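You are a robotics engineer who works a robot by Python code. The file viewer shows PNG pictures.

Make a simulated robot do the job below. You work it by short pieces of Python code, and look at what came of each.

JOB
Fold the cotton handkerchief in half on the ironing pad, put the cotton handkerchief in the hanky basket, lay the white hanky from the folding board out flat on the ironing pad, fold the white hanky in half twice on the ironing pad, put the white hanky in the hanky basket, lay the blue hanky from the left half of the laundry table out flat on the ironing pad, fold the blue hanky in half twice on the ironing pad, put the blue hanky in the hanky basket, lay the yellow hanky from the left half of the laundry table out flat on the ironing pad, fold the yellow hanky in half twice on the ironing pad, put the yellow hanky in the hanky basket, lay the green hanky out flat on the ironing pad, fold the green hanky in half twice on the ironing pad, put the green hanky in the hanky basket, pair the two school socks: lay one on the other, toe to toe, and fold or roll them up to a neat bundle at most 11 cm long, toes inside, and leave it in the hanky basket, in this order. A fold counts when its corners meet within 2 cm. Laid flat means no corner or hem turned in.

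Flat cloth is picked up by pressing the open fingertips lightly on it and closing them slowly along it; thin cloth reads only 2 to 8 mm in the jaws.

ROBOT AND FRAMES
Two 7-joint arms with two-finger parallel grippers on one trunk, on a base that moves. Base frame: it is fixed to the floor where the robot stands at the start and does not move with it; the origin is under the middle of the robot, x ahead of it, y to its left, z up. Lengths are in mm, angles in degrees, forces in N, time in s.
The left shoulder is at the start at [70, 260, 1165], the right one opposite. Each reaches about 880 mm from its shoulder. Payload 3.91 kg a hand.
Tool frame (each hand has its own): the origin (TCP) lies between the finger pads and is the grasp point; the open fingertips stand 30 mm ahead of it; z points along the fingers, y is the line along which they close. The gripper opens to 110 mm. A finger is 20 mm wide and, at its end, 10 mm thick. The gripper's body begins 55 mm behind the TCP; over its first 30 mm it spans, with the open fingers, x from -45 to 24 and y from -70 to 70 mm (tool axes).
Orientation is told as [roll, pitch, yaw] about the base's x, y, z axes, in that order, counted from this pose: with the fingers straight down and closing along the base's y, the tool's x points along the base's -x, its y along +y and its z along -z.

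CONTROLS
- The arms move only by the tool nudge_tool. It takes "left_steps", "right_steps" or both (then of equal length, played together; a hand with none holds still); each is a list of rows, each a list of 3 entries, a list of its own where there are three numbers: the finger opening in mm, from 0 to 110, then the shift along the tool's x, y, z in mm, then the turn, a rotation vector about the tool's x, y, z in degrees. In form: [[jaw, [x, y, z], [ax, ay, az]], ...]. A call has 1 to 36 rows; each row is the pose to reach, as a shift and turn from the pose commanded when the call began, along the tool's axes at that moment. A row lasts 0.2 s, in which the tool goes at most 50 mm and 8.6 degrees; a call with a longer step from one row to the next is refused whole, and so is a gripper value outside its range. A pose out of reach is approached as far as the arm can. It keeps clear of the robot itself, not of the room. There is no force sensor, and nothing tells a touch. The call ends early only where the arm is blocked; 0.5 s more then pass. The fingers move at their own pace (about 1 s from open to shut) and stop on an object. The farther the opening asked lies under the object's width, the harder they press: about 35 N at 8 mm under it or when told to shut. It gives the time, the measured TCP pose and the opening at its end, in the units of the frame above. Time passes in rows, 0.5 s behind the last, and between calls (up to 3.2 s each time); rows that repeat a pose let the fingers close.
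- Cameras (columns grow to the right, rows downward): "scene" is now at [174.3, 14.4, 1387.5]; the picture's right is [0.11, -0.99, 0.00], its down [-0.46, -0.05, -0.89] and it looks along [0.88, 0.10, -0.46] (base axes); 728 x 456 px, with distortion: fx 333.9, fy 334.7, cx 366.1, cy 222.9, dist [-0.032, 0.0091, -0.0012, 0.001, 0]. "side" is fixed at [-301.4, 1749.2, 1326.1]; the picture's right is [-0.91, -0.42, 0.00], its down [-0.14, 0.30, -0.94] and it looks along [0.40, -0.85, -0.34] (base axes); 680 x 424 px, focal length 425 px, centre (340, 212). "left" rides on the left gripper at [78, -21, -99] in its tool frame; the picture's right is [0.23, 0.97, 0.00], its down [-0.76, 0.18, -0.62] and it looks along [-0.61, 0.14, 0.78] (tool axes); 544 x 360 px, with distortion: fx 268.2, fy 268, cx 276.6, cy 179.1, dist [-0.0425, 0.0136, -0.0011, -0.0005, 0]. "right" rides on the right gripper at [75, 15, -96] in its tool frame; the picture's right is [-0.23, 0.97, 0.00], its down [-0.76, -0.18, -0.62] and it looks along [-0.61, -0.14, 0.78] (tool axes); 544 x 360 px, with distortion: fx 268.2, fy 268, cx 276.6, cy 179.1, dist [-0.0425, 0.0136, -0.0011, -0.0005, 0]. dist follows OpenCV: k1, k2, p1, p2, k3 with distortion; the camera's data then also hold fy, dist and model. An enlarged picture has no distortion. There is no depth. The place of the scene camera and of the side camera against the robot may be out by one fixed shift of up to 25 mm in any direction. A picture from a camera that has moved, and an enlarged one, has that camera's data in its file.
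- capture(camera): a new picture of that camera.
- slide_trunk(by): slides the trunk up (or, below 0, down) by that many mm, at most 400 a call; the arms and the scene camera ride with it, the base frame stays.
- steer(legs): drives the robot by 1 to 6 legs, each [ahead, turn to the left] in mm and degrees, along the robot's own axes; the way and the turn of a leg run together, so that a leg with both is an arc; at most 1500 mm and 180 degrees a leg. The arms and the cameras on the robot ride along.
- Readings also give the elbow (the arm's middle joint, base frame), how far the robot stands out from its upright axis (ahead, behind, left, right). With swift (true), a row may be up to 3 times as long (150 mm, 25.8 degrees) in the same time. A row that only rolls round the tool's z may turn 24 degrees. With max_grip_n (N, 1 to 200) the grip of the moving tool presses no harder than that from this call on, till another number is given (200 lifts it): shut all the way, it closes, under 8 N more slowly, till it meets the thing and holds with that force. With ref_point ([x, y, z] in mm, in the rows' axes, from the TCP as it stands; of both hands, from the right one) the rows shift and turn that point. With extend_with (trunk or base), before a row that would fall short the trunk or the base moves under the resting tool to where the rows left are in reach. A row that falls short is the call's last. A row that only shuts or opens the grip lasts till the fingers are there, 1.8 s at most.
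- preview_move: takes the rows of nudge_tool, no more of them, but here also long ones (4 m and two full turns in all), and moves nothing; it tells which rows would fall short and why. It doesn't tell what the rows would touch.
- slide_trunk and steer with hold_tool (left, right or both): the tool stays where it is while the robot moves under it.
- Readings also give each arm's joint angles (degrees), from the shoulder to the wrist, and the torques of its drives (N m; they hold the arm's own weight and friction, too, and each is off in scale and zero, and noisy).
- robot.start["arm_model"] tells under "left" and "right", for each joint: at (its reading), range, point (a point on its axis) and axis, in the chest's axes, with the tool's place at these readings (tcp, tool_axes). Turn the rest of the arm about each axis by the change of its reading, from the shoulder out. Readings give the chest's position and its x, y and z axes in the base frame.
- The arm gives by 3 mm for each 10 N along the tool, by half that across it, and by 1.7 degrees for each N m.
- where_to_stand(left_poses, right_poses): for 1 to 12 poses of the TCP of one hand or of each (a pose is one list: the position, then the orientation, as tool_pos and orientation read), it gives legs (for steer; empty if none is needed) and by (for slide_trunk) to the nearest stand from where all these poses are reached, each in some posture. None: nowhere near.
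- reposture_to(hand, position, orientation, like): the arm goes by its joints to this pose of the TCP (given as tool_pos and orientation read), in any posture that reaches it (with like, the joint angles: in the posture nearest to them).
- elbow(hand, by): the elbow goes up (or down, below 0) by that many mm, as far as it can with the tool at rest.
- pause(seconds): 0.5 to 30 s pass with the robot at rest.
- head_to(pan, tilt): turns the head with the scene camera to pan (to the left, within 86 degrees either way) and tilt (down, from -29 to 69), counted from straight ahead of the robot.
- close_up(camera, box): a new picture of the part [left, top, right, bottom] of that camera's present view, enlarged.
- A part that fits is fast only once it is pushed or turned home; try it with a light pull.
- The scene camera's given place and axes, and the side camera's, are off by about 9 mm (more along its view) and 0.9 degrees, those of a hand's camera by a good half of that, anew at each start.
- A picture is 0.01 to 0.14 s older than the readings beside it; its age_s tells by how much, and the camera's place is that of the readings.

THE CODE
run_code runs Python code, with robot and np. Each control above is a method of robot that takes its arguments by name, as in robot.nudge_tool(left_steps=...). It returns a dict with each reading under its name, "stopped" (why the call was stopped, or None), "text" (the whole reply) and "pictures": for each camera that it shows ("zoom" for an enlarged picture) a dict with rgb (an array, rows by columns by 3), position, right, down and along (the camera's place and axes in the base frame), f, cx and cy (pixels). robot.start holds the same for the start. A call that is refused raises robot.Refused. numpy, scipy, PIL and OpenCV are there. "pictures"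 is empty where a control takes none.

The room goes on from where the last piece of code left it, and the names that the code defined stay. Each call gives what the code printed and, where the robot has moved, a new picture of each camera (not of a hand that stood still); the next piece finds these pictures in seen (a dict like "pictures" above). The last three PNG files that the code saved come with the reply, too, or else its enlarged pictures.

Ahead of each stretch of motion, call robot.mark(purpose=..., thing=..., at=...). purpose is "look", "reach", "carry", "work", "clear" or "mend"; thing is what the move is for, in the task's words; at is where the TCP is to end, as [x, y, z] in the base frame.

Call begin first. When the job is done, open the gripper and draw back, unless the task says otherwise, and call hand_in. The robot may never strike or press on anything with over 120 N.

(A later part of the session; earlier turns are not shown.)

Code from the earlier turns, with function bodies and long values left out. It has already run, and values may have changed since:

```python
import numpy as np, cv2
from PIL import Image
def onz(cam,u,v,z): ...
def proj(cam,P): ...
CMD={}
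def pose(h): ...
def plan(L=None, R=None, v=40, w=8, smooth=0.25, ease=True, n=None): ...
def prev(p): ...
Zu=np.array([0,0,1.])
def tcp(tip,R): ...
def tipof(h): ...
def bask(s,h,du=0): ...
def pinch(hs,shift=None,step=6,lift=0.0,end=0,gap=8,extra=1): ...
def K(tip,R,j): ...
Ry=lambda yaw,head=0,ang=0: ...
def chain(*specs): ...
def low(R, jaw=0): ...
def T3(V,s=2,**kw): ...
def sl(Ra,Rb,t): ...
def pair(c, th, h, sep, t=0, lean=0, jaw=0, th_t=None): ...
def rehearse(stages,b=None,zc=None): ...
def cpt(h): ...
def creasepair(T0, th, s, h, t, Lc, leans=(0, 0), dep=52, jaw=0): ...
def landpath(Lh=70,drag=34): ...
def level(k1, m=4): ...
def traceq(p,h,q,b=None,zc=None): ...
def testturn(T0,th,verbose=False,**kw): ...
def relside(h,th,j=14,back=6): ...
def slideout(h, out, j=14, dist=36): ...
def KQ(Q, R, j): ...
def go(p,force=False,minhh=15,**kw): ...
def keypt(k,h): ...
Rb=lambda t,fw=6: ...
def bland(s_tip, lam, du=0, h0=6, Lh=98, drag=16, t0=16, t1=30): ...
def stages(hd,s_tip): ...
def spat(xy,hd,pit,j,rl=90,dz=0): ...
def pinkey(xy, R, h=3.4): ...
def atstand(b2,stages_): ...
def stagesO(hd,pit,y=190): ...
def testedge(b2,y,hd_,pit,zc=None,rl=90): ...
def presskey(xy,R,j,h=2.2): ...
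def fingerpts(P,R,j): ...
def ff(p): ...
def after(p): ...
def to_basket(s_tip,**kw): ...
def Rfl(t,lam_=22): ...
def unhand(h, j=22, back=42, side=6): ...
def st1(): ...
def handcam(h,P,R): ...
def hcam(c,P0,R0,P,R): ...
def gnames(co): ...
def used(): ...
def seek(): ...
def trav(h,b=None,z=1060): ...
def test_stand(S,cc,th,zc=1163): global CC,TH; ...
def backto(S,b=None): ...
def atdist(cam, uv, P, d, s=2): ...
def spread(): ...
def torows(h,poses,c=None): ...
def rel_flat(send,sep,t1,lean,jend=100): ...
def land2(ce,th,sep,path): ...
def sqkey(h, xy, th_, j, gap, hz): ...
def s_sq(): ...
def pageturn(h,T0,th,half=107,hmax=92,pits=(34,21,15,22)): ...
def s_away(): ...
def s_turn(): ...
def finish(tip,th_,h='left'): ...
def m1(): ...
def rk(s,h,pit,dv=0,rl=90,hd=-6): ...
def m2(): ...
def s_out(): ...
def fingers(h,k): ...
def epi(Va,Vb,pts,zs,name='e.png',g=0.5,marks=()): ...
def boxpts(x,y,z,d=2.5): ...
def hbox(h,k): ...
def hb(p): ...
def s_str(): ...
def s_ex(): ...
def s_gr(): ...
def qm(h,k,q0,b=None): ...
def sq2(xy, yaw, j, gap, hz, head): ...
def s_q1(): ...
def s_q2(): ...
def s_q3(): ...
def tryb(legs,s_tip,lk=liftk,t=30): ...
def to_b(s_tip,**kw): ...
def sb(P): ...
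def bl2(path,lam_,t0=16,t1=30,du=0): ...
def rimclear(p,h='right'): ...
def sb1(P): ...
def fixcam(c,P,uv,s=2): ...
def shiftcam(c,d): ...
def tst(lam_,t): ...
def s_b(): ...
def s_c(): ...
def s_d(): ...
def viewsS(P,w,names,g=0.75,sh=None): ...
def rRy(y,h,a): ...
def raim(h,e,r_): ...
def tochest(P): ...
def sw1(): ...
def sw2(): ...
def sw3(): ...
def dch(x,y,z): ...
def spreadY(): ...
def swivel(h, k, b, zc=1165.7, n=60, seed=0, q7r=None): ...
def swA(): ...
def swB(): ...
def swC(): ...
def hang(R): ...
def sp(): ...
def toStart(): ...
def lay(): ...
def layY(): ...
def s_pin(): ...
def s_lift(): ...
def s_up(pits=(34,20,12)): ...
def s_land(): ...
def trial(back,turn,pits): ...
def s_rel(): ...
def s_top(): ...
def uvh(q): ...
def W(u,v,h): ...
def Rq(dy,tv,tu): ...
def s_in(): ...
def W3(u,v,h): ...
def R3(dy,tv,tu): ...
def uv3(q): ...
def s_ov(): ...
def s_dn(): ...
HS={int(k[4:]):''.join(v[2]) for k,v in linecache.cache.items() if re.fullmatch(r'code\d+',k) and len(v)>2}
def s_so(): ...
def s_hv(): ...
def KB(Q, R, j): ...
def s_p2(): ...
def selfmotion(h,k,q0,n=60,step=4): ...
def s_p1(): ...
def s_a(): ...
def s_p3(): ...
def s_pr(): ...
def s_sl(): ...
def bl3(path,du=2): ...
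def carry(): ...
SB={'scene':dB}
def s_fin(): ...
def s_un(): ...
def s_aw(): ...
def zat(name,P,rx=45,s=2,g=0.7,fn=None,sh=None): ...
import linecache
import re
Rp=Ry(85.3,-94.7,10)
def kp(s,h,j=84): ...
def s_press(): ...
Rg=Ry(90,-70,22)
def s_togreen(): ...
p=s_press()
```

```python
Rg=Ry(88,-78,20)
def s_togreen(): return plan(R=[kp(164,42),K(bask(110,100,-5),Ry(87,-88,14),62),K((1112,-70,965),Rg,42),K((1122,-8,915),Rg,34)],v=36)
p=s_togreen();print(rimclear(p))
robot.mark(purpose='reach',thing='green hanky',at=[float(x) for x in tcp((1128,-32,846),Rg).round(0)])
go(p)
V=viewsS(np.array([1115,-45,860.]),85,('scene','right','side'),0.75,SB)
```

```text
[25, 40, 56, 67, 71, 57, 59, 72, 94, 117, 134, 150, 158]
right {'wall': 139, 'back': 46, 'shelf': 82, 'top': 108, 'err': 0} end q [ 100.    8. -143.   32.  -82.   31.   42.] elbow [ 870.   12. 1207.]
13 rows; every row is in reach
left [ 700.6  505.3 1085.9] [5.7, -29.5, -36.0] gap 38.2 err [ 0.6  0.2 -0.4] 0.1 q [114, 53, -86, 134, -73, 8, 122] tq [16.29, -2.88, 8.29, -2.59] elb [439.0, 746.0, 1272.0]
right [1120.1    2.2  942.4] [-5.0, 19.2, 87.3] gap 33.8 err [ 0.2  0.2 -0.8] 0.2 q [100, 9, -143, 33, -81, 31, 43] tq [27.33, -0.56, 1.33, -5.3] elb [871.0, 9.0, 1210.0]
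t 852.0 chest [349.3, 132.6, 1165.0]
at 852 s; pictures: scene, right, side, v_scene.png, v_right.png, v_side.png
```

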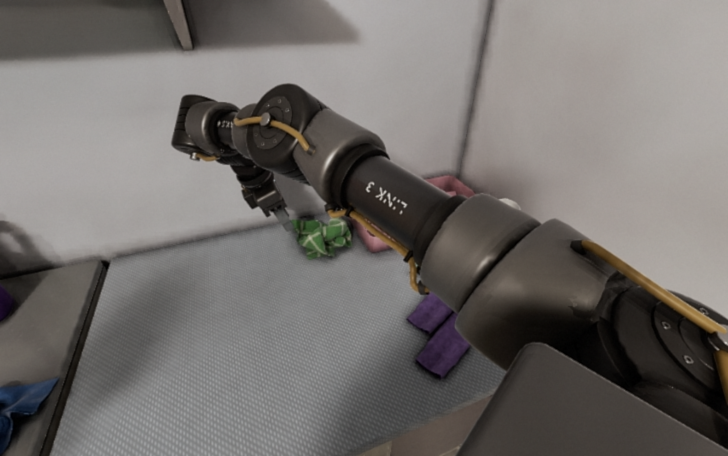

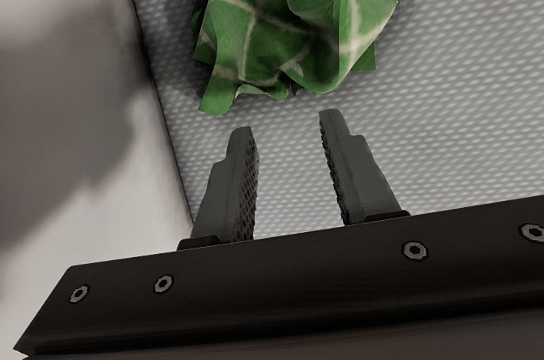

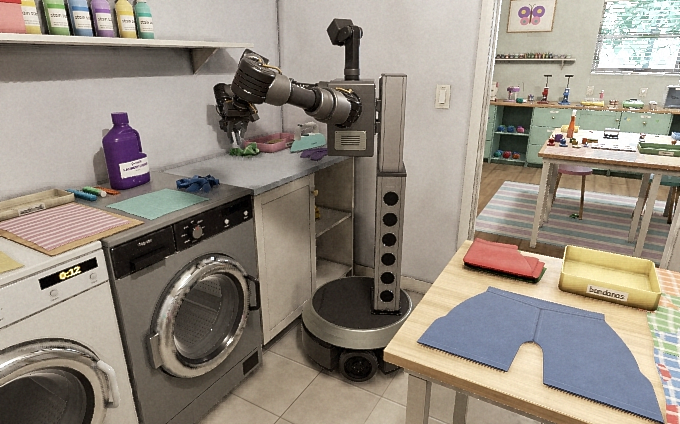

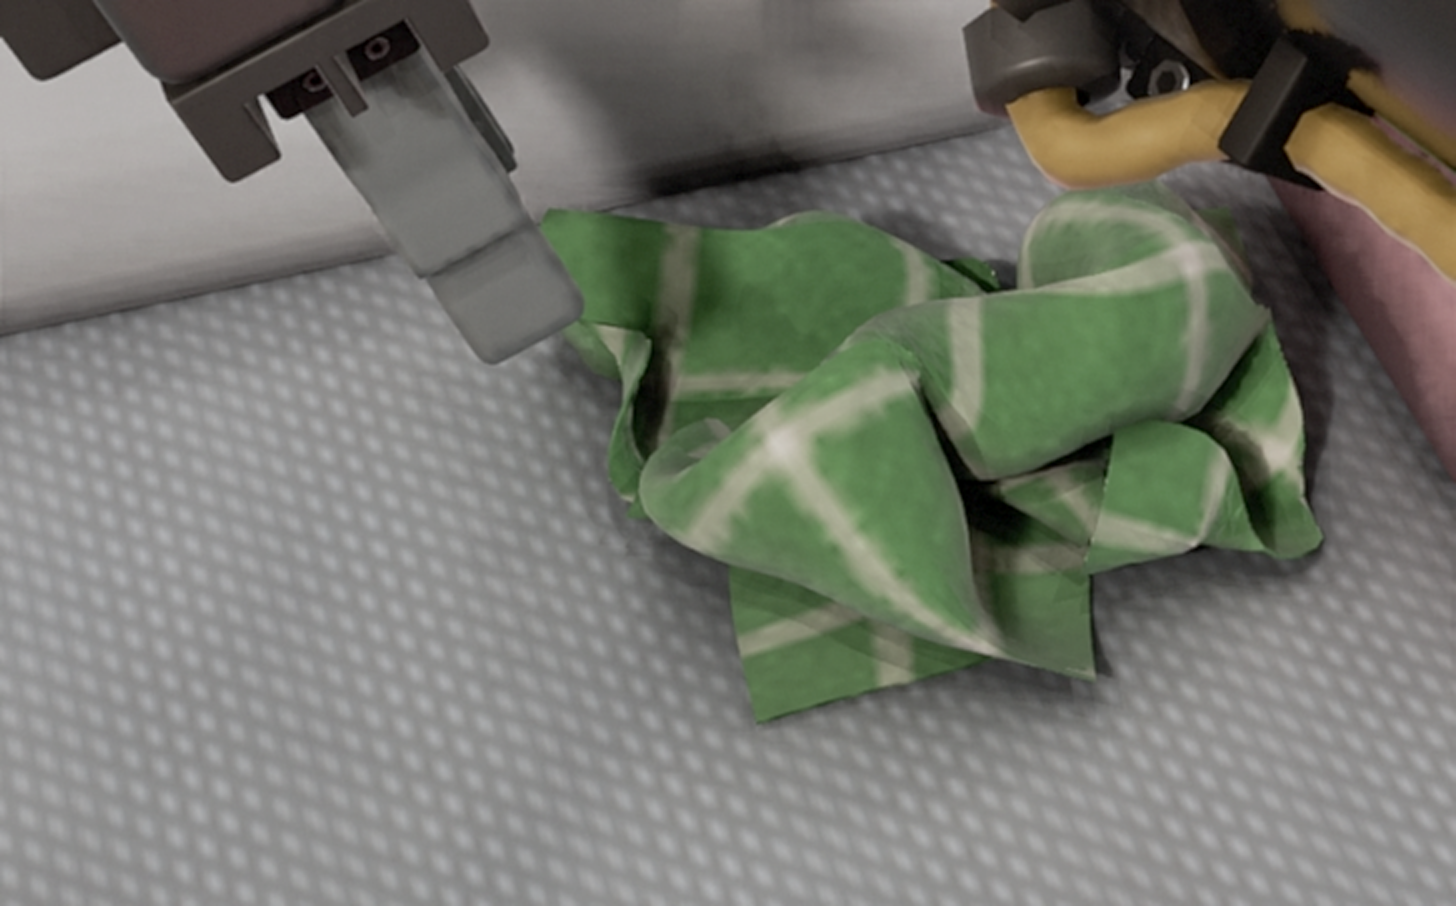

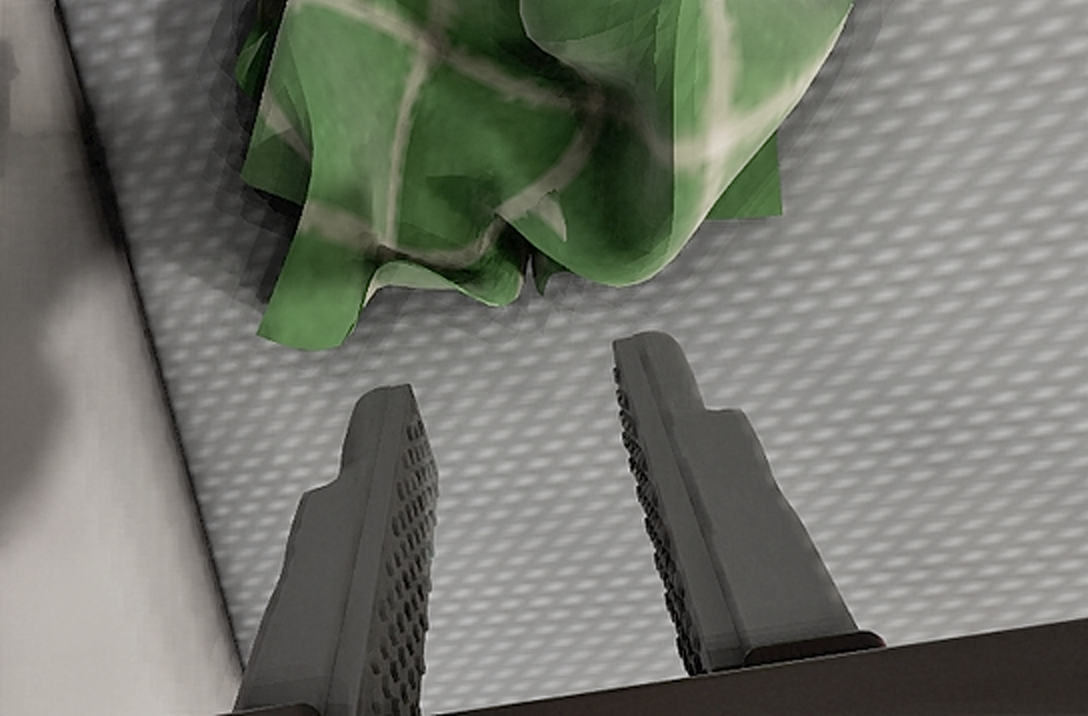

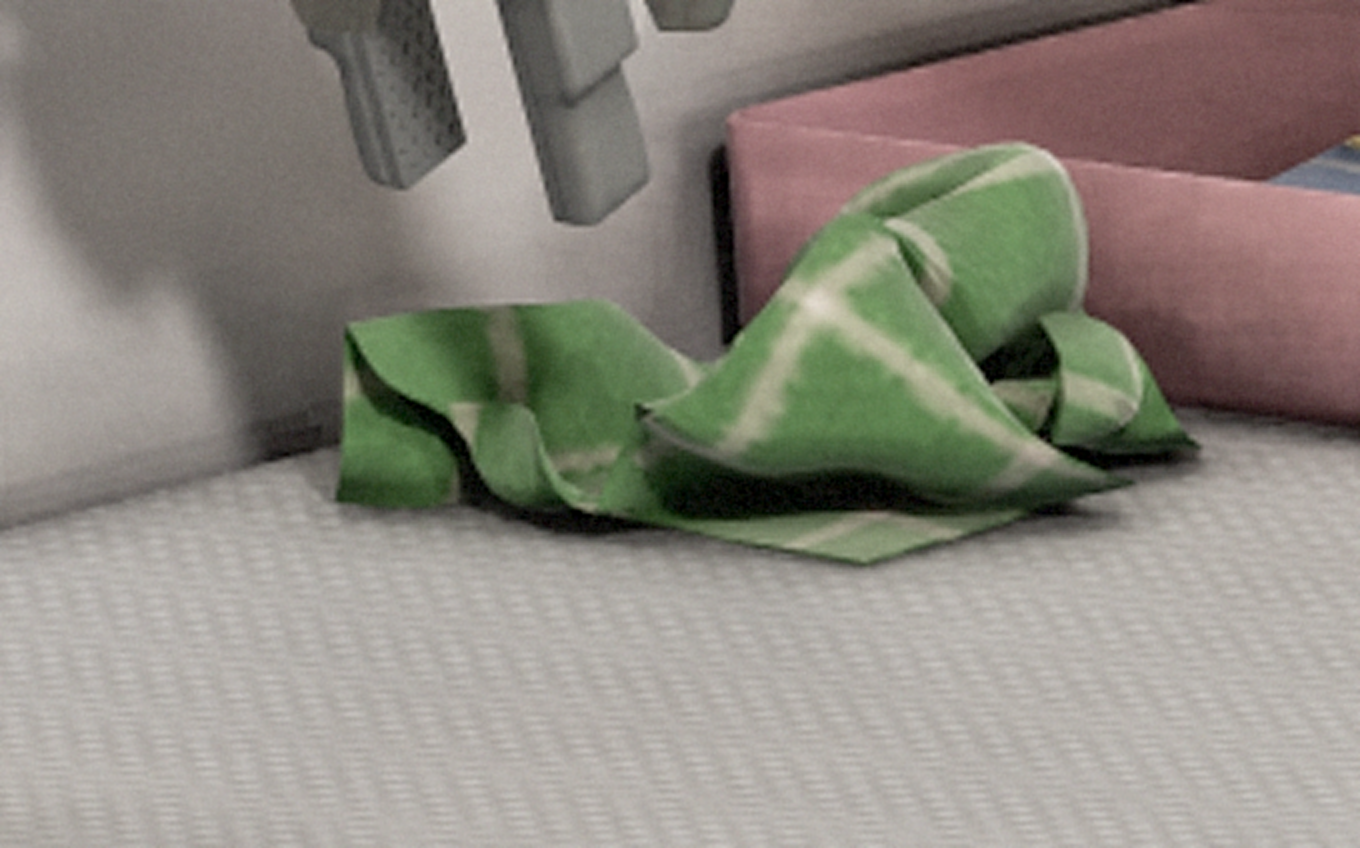

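```python
for nm,kw in (('flap top',dict(scene=(548,210),side=(347,325),right=(257,335))),('S stripe',dict(side=(452,405),right=(365,303))),('S bend',dict(scene=(650,337),side=(528,408),right=(395,263))),
  ('S low',dict(scene=(611,460),side=(560,480),right=(505,305))),('hem at pad',dict(scene=(625,497),side=(590,511),right=(528,265))),('left pt',dict(side=(641,407),right=(497,215))),('A',dict(scene=(758,722),side=(865,563),right=(781,215))),('cross',dict(scene=(780,440),side=(817,298),right=(718,150))),('tip',dict(scene=(632,517),right=(543,296)))):
    print(nm,T3(V,**kw))
tipg=np.array([1147,-42,840+2.6+low(Rg,30)])
im=np.array(Image.open('v_right.png'))
for f in fingers('right',K(tipg,Rg,30)):
    q=(proj(V['right'],np.array(f))*2).astype(int)[[0,1,3,2]];cv2.polylines(im,[q.reshape(-1,1,2)],True,(255,0,0),2)
Image.fromarray(im).save('o.png');print(tipg,fingers('right',K(tipg,Rg,30)))
rehearse([('in',lambda:plan(R=[K(tipg-Rg[:,2]*25,Rg,30),K(tipg,Rg,30)],v=16))])
```

```text
flap top (array([1183.8,  -30.9,  877.6]), [1.2, 1.7, 1.0])
S stripe (array([1161. ,  -31.3,  863.9]), [0.8, 0.8])
S bend (array([1151. ,  -40. ,  863.8]), [1.7, 1.2, 1.3])
S low (array([1130.4,  -24.4,  854.1]), [1.8, 1.2, 1.2])
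hem at pad (array([1125.4,  -28.2,  847.7]), [2.2, 2.1, 4.0])
left pt (array([1125.3,  -43. ,  864.6]), [0.1, 0.1])
A (array([1062.8,  -29.3,  842.1]), [1.4, 0.6, 1.0])
cross (array([1080.7,  -43.7,  889.4]), [1.5, 0.5, 1.2])
tip (array([1120.1,  -24.6,  849.1]), [1.4, 1.4])
[1147.          -42.          847.98716087] [[[1132.0, -51.0, 850.0], [1122.0, -51.0, 849.0], [1133.0, -32.0, 843.0], [1123.0, -32.0, 843.0]], [[1161.0, -52.0, 853.0], [1171.0, -52.0, 853.0], [1162.0, -33.0, 846.0], [1172.0, -33.0, 847.0]]]
in 7 rows, hh 532
right {'wall': 421, 'back': 23, 'shelf': 146, 'top': 63, 'err': 9} end q [  94.   11. -147.   29.  -71.   33.   45.] elbow [ 877.   -5. 1162.]
   right margin [70, 30, 0, 21, 3, 80, 127] err 9.4
at 852 s; pictures: o.png
```

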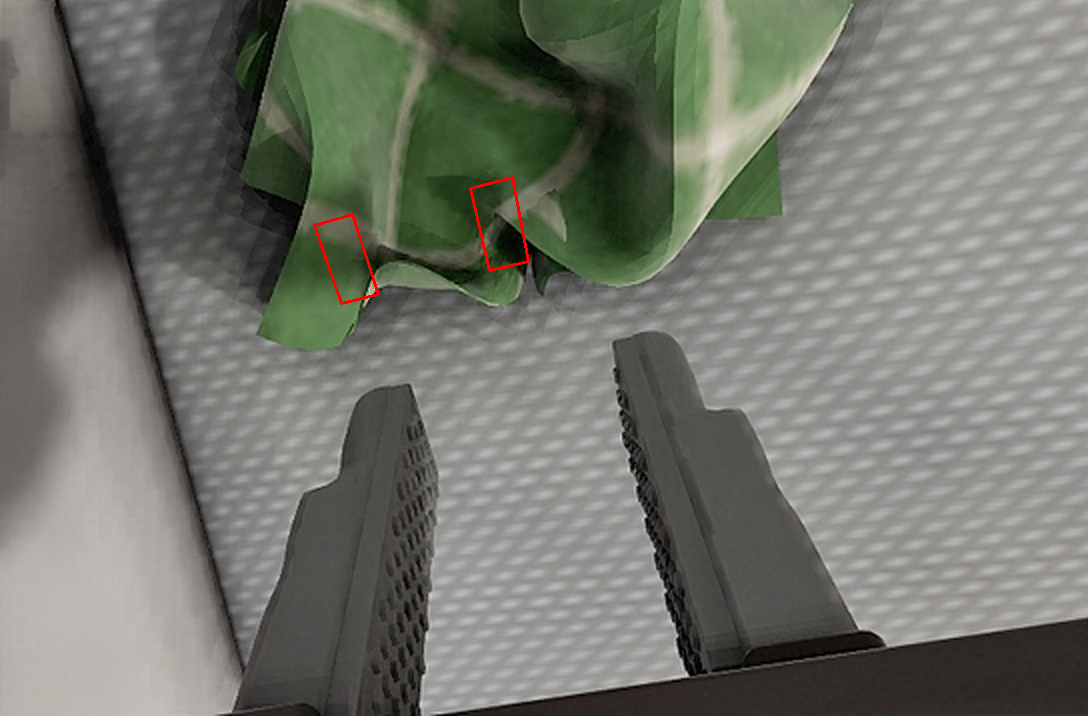

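```python
for yw,hd_,an in((88,-78,20),(100,-62,20),(108,-60,22),(100,-50,18),(115,-55,22)):
    R_=Ry(yw,hd_,an);tg=np.array([1146,-42,840+2.6+low(R_,30)])
    f=lambda:plan(R=[K(tg-R_[:,2]*28,R_,30),K(tg,R_,30)],v=16)
    print('==',yw,hd_,an,fingers('right',K(tg,R_,30)));rehearse([('in',f)]);_=prev(f())
```

```text
== 88 -78 20 [[[1131.0, -51.0, 850.0], [1121.0, -51.0, 849.0], [1132.0, -32.0, 843.0], [1122.0, -32.0, 843.0]], [[1160.0, -52.0, 853.0], [1170.0, -52.0, 853.0], [1161.0, -33.0, 846.0], [1171.0, -33.0, 847.0]]]
in 7 rows, hh 532
right {'wall': 422, 'back': 24, 'shelf': 146, 'top': 63, 'err': 8} end q [  93.   11. -147.   29.  -72.   33.   44.] elbow [ 877.   -4. 1161.]
   right margin [70, 30, 0, 21, 3, 80, 128] err 8.5
7 rows; right hand would fall short: row 3, 4, 5, 6, 7 (row 3: joint 3 at its end (1 is at the shoulder); short by 14.0 mm and 0.0 degrees; another posture of the arm reaches the last pose; with extend_with the robot looks for a place from which the rows are in reach)
== 100 -62 20 [[[1133.0, -54.0, 850.0], [1123.0, -56.0, 849.0], [1130.0, -36.0, 844.0], [1120.0, -37.0, 843.0]], [[1162.0, -48.0, 853.0], [1172.0, -47.0, 854.0], [1159.0, -30.0, 847.0], [1169.0, -28.0, 848.0]]]
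in 7 rows, hh 531
right {'wall': 404, 'back': 30, 'shelf': 140, 'top': 62, 'err': 0} end q [  97.   17. -139.   41.  -69.   20.   38.] elbow [ 882.  -41. 1187.]
   right margin [69, 33, 6, 33, 4, 86, 130] err 0.4
7 rows; every row is in reach
== 108 -60 22 [[[1135.0, -56.0, 851.0], [1125.0, -59.0, 850.0], [1129.0, -38.0, 843.0], [1120.0, -41.0, 843.0]], [[1163.0, -46.0, 853.0], [1172.0, -43.0, 854.0], [1157.0, -28.0, 846.0], [1167.0, -25.0, 846.0]]]
in 7 rows, hh 529
right {'wall': 403, 'back': 32, 'shelf': 140, 'top': 61, 'err': 0} end q [  98.   17. -140.   45.  -68.   17.   34.] elbow [ 882.  -42. 1193.]
   right margin [69, 33, 6, 34, 4, 87, 130] err 0.2
7 rows; every row is in reach
== 100 -50 18 [[[1133.0, -54.0, 849.0], [1123.0, -56.0, 848.0], [1130.0, -35.0, 844.0], [1120.0, -37.0, 843.0]], [[1162.0, -49.0, 854.0], [1172.0, -47.0, 856.0], [1159.0, -30.0, 849.0], [1169.0, -28.0, 850.0]]]
in 7 rows, hh 531
right {'wall': 385, 'back': 33, 'shelf': 132, 'top': 63, 'err': 0} end q [  99.   22. -133.   50.  -67.   14.   41.] elbow [ 884.  -76. 1200.]
   right margin [68, 34, 8, 35, 4, 89, 128] err 0.2
7 rows; every row is in reach
== 115 -55 22 [[[1136.0, -57.0, 851.0], [1127.0, -61.0, 850.0], [1129.0, -40.0, 843.0], [1120.0, -44.0, 843.0]], [[1163.0, -44.0, 853.0], [1172.0, -40.0, 853.0], [1156.0, -27.0, 845.0], [1165.0, -23.0, 846.0]]]
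in 7 rows, hh 529
right {'wall': 396, 'back': 36, 'shelf': 133, 'top': 62, 'err': 0} end q [  99.   19. -139.   50.  -66.   15.   30.] elbow [ 883.  -56. 1202.]
   right margin [68, 34, 7, 35, 4, 88, 130] err 0.2
7 rows; every row is in reach
at 852 s; pictures: scene, side
```

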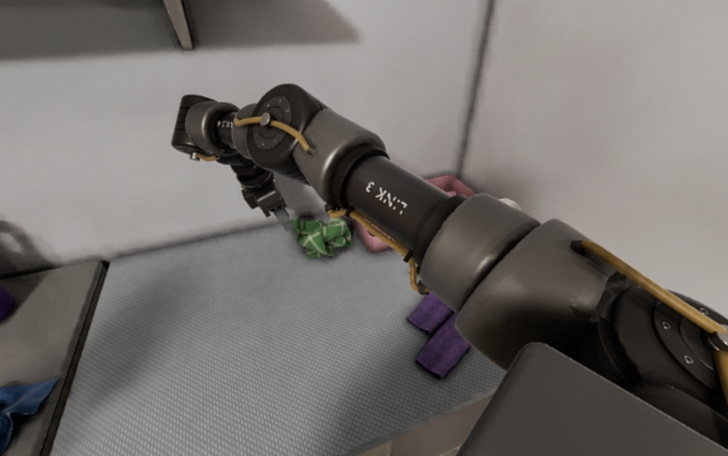

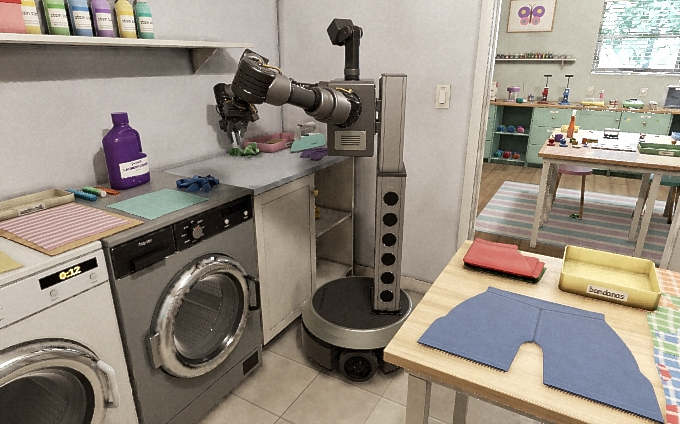

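```python
Rg=Ry(102,-63,20);tipg=np.array([1146,-44,840+2.6+low(Rg,32)])
p=chain(lambda:plan(R=[K(tipg-Rg[:,2]*36,Rg,32),K(tipg,Rg,32)],v=15),lambda:pinch(['right'],step=7,lift=-1.5))
robot.mark(purpose='reach',thing='green hanky',at=[float(x) for x in tcp(tipg,Rg).round(0)])
go(p)
V=viewsS(tipof('right')+Zu*8,60,('scene','right','side'),0.75,SB)
```

```text
right {'wall': 404, 'back': 29, 'shelf': 140, 'top': 62, 'err': 0} end q [  97.   16. -140.   41.  -69.   21.   36.] elbow [ 882.  -39. 1185.]
13 rows; every row is in reach
left [ 700.4  505.9 1085.8] [5.7, -29.6, -35.9] gap 38.2 err [ 0.4  0.8 -0.5] 0.1 q [114, 53, -85, 134, -73, 8, 122] tq [17.3, -3.7, 7.21, -1.89] elb [439.0, 746.0, 1272.0]
right [1141.3  -33.9  875.7] [-5.2, 19.4, 101.2] gap 0.0 err [-0.   1.   0.8] 0.2 q [97, 16, -139, 40, -69, 20, 36] tq [25.5, -1.41, 1.93, -4.67] elb [882.0, -38.0, 1184.0]
t 856.1 chest [349.1, 133.1, 1165.0]
at 856 s; pictures: scene, right, side, v_scene.png, v_right.png, v_side.png
```

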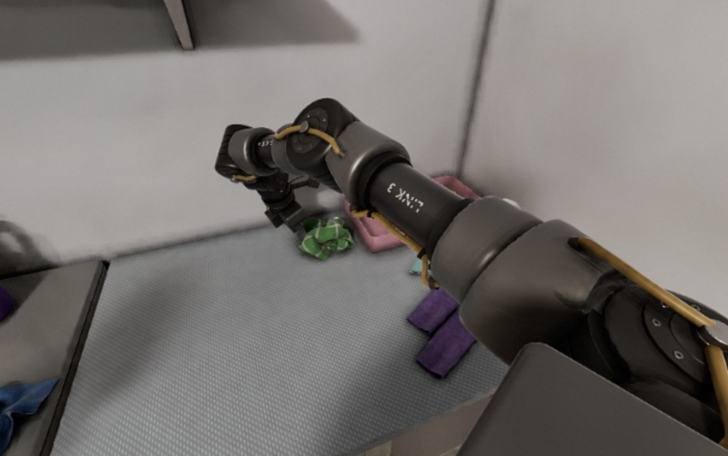

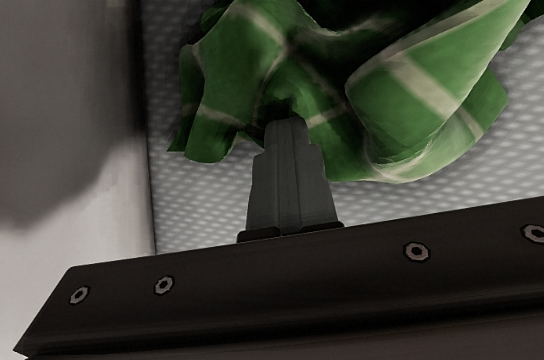

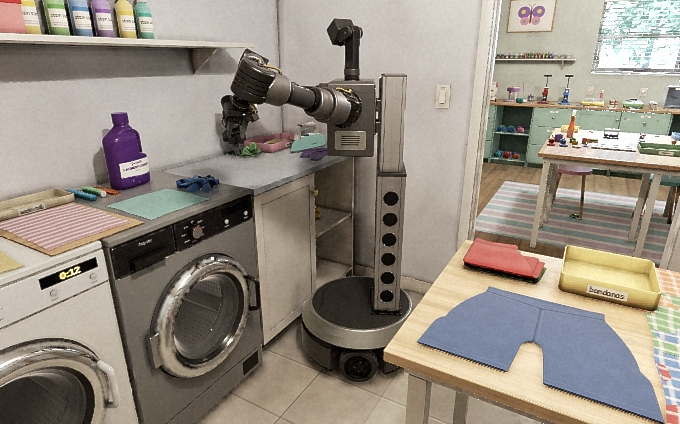

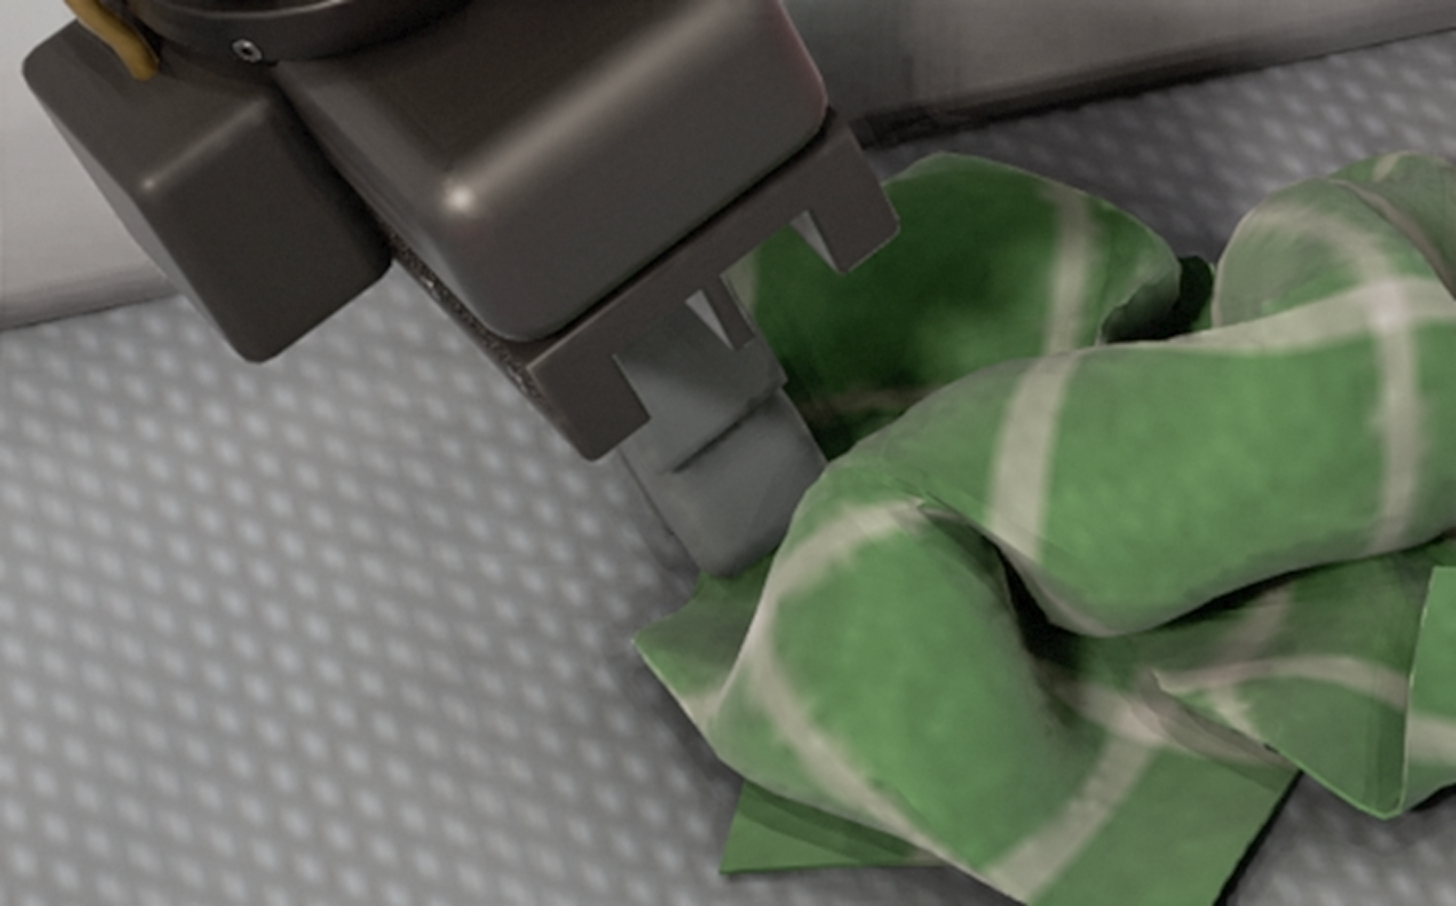

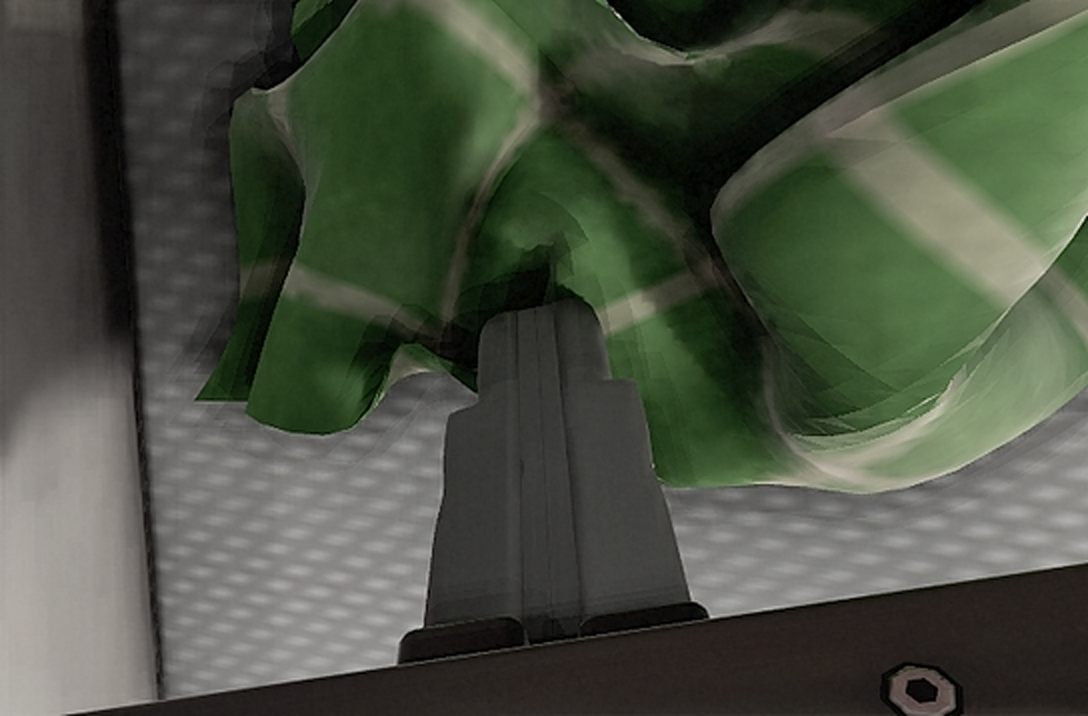

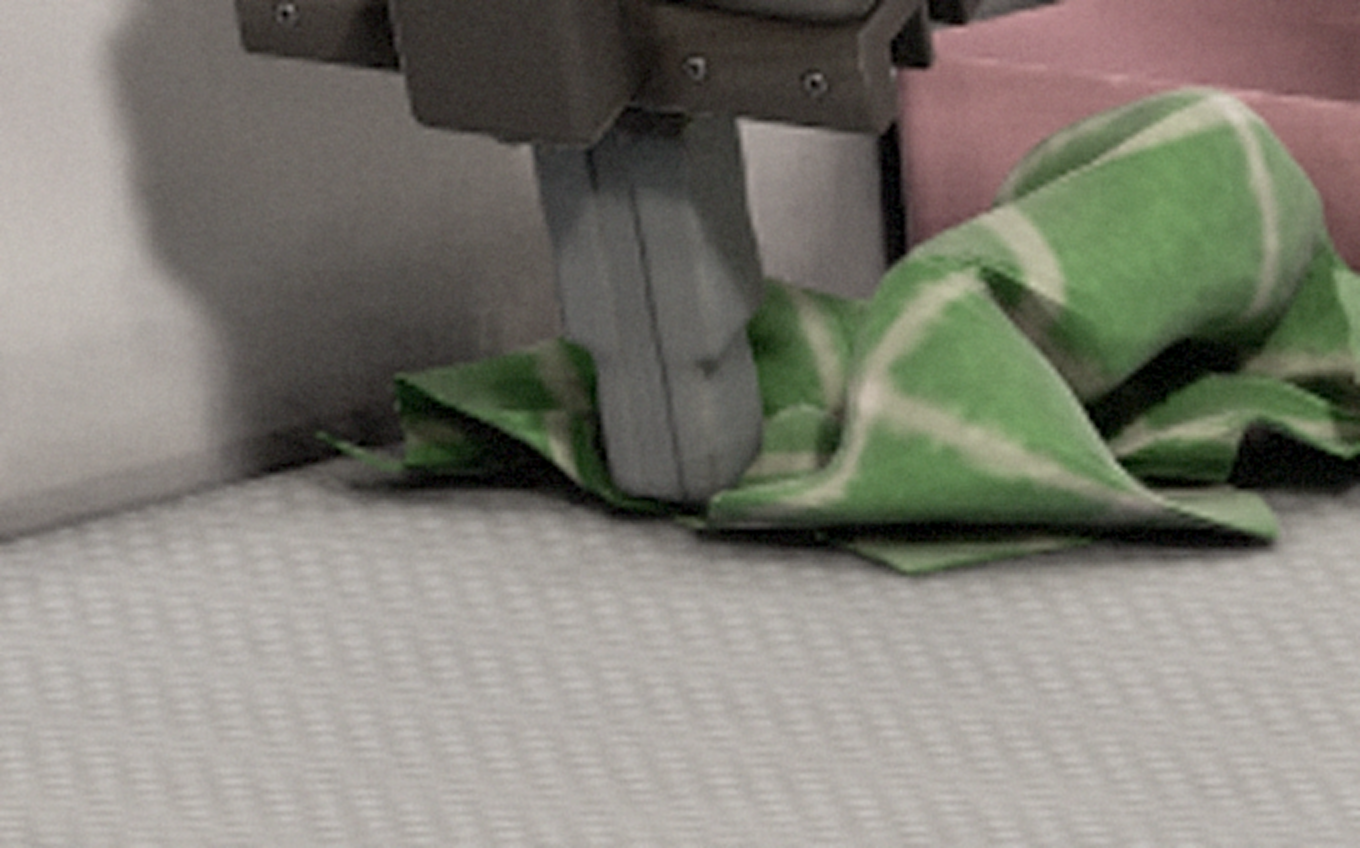

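```python
k=pair(np.array([814.5,135.]),-3,-0.5,211,jaw=76)[1];print('fold-1 pinch',fingers('right',k),(k[0]+30*k[1][:,2]).round(1),low(k[1],76))
print('now',fingers('right',(*pose('right'),0)))
for nm,kw in (('C',dict(side=(317,432),right=(195,399))),('flap top',dict(side=(396,377),right=(246,411))),('S stripe',dict(side=(545,440),right=(385,388))),('left pt',dict(scene=(635,640),side=(712,497),right=(668,487))),('hem at finger',dict(scene=(700,575),side=(690,510)))):
    print(nm,T3(V,**kw))
for yw,an in((118,18),(125,16),(130,14)):
    R_=Ry(yw,yw-180,an);tg=np.array([1143,-50,840+1.8+low(R_,40)])
    f=lambda:plan(R=[K(tg-R_[:,2]*14,R_,40),K(tg,R_,40)],v=12)
    print('==',yw,an,fingers('right',K(tg,R_,40)));rehearse([('in',f)]);_=prev(f())
```

```text
fold-1 pinch [[[771.0, 22.0, 840.0], [761.0, 22.0, 840.0], [772.0, 42.0, 840.0], [762.0, 42.0, 840.0]], [[846.0, 18.0, 840.0], [856.0, 17.0, 840.0], [847.0, 38.0, 840.0], [857.0, 37.0, 840.0]]] [809.   29.6 839.5] 0.0
now [[[1148.0, -52.0, 851.0], [1138.0, -55.0, 850.0], [1144.0, -34.0, 844.0], [1134.0, -36.0, 843.0]], [[1148.0, -52.0, 851.0], [1157.0, -50.0, 852.0], [1144.0, -34.0, 844.0], [1154.0, -32.0, 845.0]]]
C (array([1215.3,  -32. ,  850.4]), [1.8, 1.8])
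flap top (array([1199. ,  -33.5,  861.1]), [1.5, 1.5])
S stripe (array([1174.4,  -37.9,  852.6]), [0.4, 0.4])
left pt (array([1124. ,  -21.1,  850.2]), [1.4, 2.0, 1.0])
hem at finger (array([1142. ,  -35.4,  843.3]), [1.0, 1.0])
== 118 18 [[[1130.0, -68.0, 848.0], [1121.0, -72.0, 848.0], [1121.0, -51.0, 842.0], [1112.0, -56.0, 842.0]], [[1165.0, -49.0, 848.0], [1174.0, -44.0, 848.0], [1156.0, -32.0, 842.0], [1165.0, -28.0, 842.0]]]
in 5 rows, hh 562
right {'wall': 397, 'back': 30, 'shelf': 145, 'top': 66, 'err': 0} end q [  98.   19. -141.   45.  -65.   22.   23.] elbow [ 883.  -53. 1195.]
   right margin [70, 40, 6, 40, 15, 93, 139] err 0.4
5 rows; every row is in reach
== 125 16 [[[1132.0, -69.0, 847.0], [1124.0, -75.0, 847.0], [1121.0, -54.0, 842.0], [1113.0, -59.0, 842.0]], [[1165.0, -46.0, 847.0], [1173.0, -41.0, 847.0], [1154.0, -31.0, 842.0], [1162.0, -25.0, 842.0]]]
in 6 rows, hh 563
right {'wall': 388, 'back': 30, 'shelf': 137, 'top': 65, 'err': 0} end q [ 100.   21. -141.   50.  -62.   21.   18.] elbow [ 883.  -72. 1204.]
   right margin [69, 41, 6, 41, 16, 94, 139] err 0.5
6 rows; every row is in reach
== 130 14 [[[1134.0, -70.0, 847.0], [1126.0, -77.0, 847.0], [1121.0, -55.0, 842.0], [1114.0, -62.0, 842.0]], [[1165.0, -45.0, 847.0], [1172.0, -38.0, 847.0], [1152.0, -30.0, 842.0], [1160.0, -23.0, 842.0]]]
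in 6 rows, hh 563
right {'wall': 383, 'back': 30, 'shelf': 134, 'top': 65, 'err': 0} end q [ 101.   23. -141.   51.  -60.   22.   14.] elbow [ 883.  -82. 1208.]
   right margin [68, 41, 6, 41, 16, 93, 139] err 0.4
6 rows; every row is in reach
at 856 s; pictures: scene, side
```

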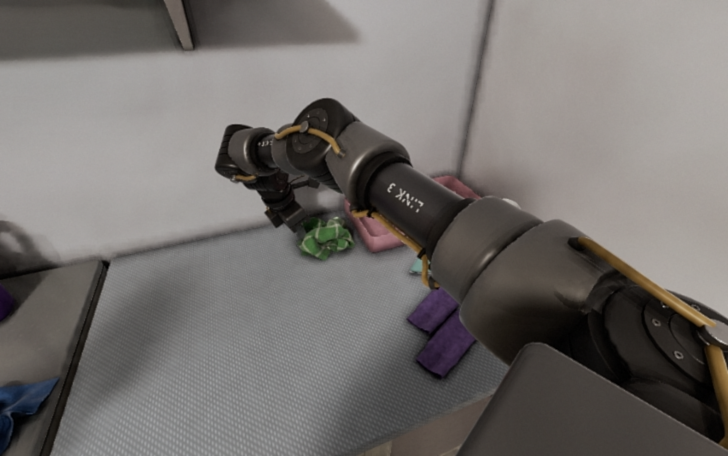

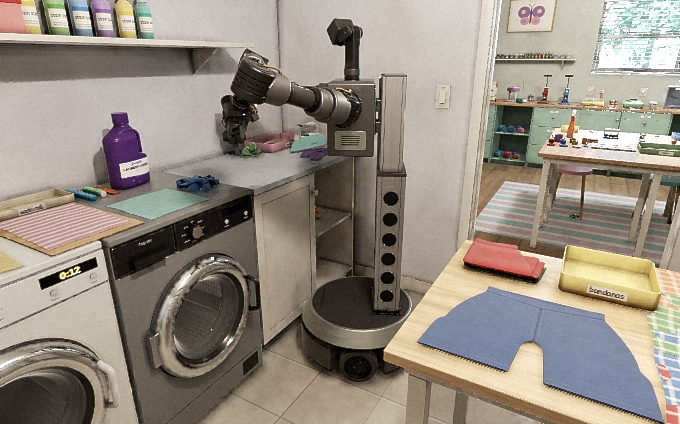

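```python
for z in (845,860,875,890):
    P=onz(V['right'],712/2,215/2,z);print('nose',z,P.round(0),{k:(proj(V[k],P)*2).round(0).tolist() for k in('scene','side')})
for z in (845,850,855):
    P=onz(V['right'],545/2,235/2,z);print('bulge',z,P.round(0),{k:(proj(V[k],P)*2).round(0).tolist() for k in('scene','side')})
for uv in((720,270),(780,430),(540,100),(450,330)):
    print(uv,onz(V['right'],uv[0]/2,uv[1]/2,844).round(0))
R_=Ry(112,-68,14);tg=np.array([1150,-58,840+low(R_,32)])
im=np.array(Image.open('v_right.png'))
for f in fingers('right',K(tg,R_,32)):
    q=(proj(V['right'],np.array(f))*2).astype(int)[[0,1,3,2]];cv2.polylines(im,[q.reshape(-1,1,2)],True,(255,0,0),2)
Image.fromarray(im).save('o.png');print(fingers('right',K(tg,R_,32)))
f=lambda:plan(R=[K(tg-R_[:,2]*16,R_,32),K(tg,R_,32)],v=12)
rehearse([('in',f)]);_=prev(f())
```

```text
nose 845 [1119.  -68.  845.] {'scene': [[988.0, 588.0]], 'side': [[923.0, 479.0]]}
nose 860 [1121.  -68.  860.] {'scene': [[979.0, 491.0]], 'side': [[911.0, 389.0]]}
nose 875 [1122.  -69.  875.] {'scene': [[969.0, 392.0]], 'side': [[899.0, 300.0]]}
nose 890 [1123.  -69.  890.] {'scene': [[959.0, 291.0]], 'side': [[887.0, 210.0]]}
bulge 845 [1147.  -64.  845.] {'scene': [[891.0, 478.0]], 'side': [[775.0, 468.0]]}
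bulge 850 [1147.  -64.  850.] {'scene': [[891.0, 450.0]], 'side': [[777.0, 439.0]]}
bulge 855 [1146.  -65.  855.] {'scene': [[891.0, 422.0]], 'side': [[778.0, 410.0]]}
(720, 270) [1117.  -59.  844.]
(780, 430) [1104.  -31.  844.]
(540, 100) [1149.  -85.  844.]
(450, 330) [1164.  -47.  844.]
[[[1139.0, -73.0, 845.0], [1130.0, -77.0, 845.0], [1132.0, -55.0, 840.0], [1122.0, -59.0, 840.0]], [[1168.0, -61.0, 845.0], [1178.0, -57.0, 845.0], [1161.0, -43.0, 840.0], [1170.0, -39.0, 840.0]]]
in 5 rows, hh 570
right {'wall': 403, 'back': 17, 'shelf': 159, 'top': 68, 'err': 0} end q [  95.   16. -145.   33.  -66.   33.   22.] elbow [ 883.  -40. 1172.]
   right margin [73, 39, 2, 31, 15, 82, 140] err 0.3
5 rows; every row is in reach
at 856 s; pictures: scene, side, o.png
```

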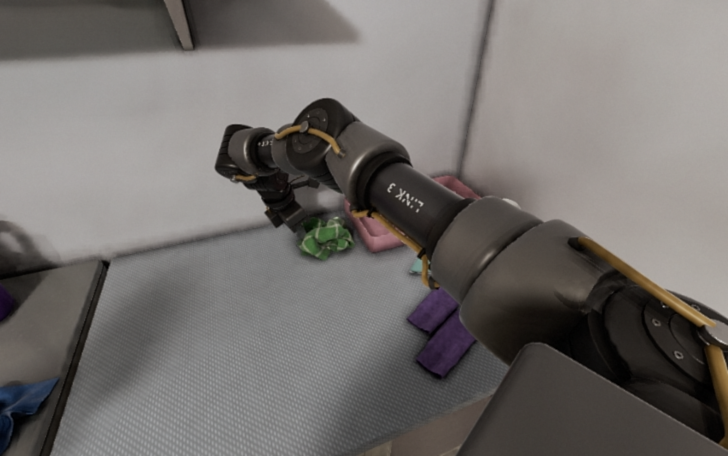

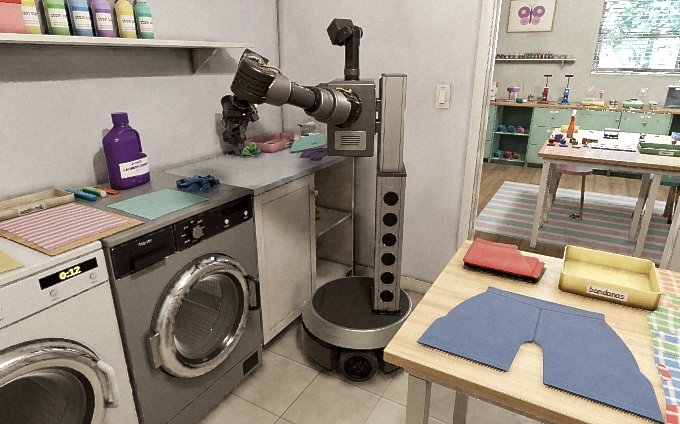

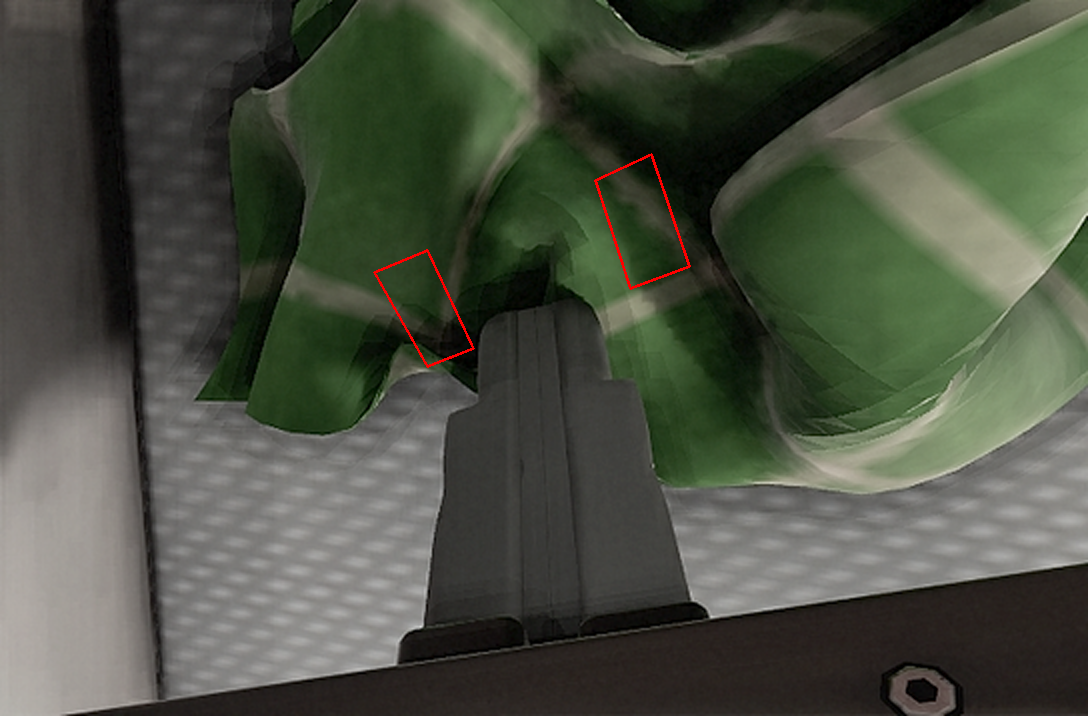

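```python
Rg=Ry(112,-68,15);tipg=np.array([1150.5,-63,840+low(Rg,34)])
t0=tipof('right')
p=chain(lambda:plan(R=[K(t0+np.array([1,-1,12]),sl(CMD['right'][1],Rg,0.4),14),K(tipg-Rg[:,2]*22,Rg,34),K(tipg,Rg,34)],v=12),lambda:{'right':[K(tipg,Rg,34)]},lambda:pinch(['right'],step=6))
robot.mark(purpose='mend',thing='green hanky',at=[float(x) for x in tcp(tipg,Rg).round(0)])
go(p)
V=viewsS(tipof('right')+Zu*8,60,('right','side'),0.75,SB)
```

```text
right {'wall': 403, 'back': 17, 'shelf': 156, 'top': 69, 'err': 0} end q [  95.   17. -145.   34.  -66.   32.   22.] elbow [ 883.  -42. 1173.]
14 rows; every row is in reach
left [ 699.9  505.6 1086.1] [5.7, -29.6, -36.0] gap 38.2 err [-0.1  0.5 -0.2] 0.0 q [115, 53, -85, 133, -73, 9, 122] tq [16.98, -3.29, 6.76, -2.39] elb [439.0, 746.0, 1270.0]
right [1147.7  -55.2  873.2] [-0.4, 15.1, 111.8] gap 1.9 err [0.1 0.6 1.6] 0.4 q [95, 17, -141, 32, -69, 30, 19] tq [23.96, -1.12, 1.45, -4.5] elb [883.0, -42.0, 1168.0]
t 861.5 chest [348.5, 132.9, 1161.3]
at 862 s; pictures: scene, right, side, v_right.png, v_side.png
```

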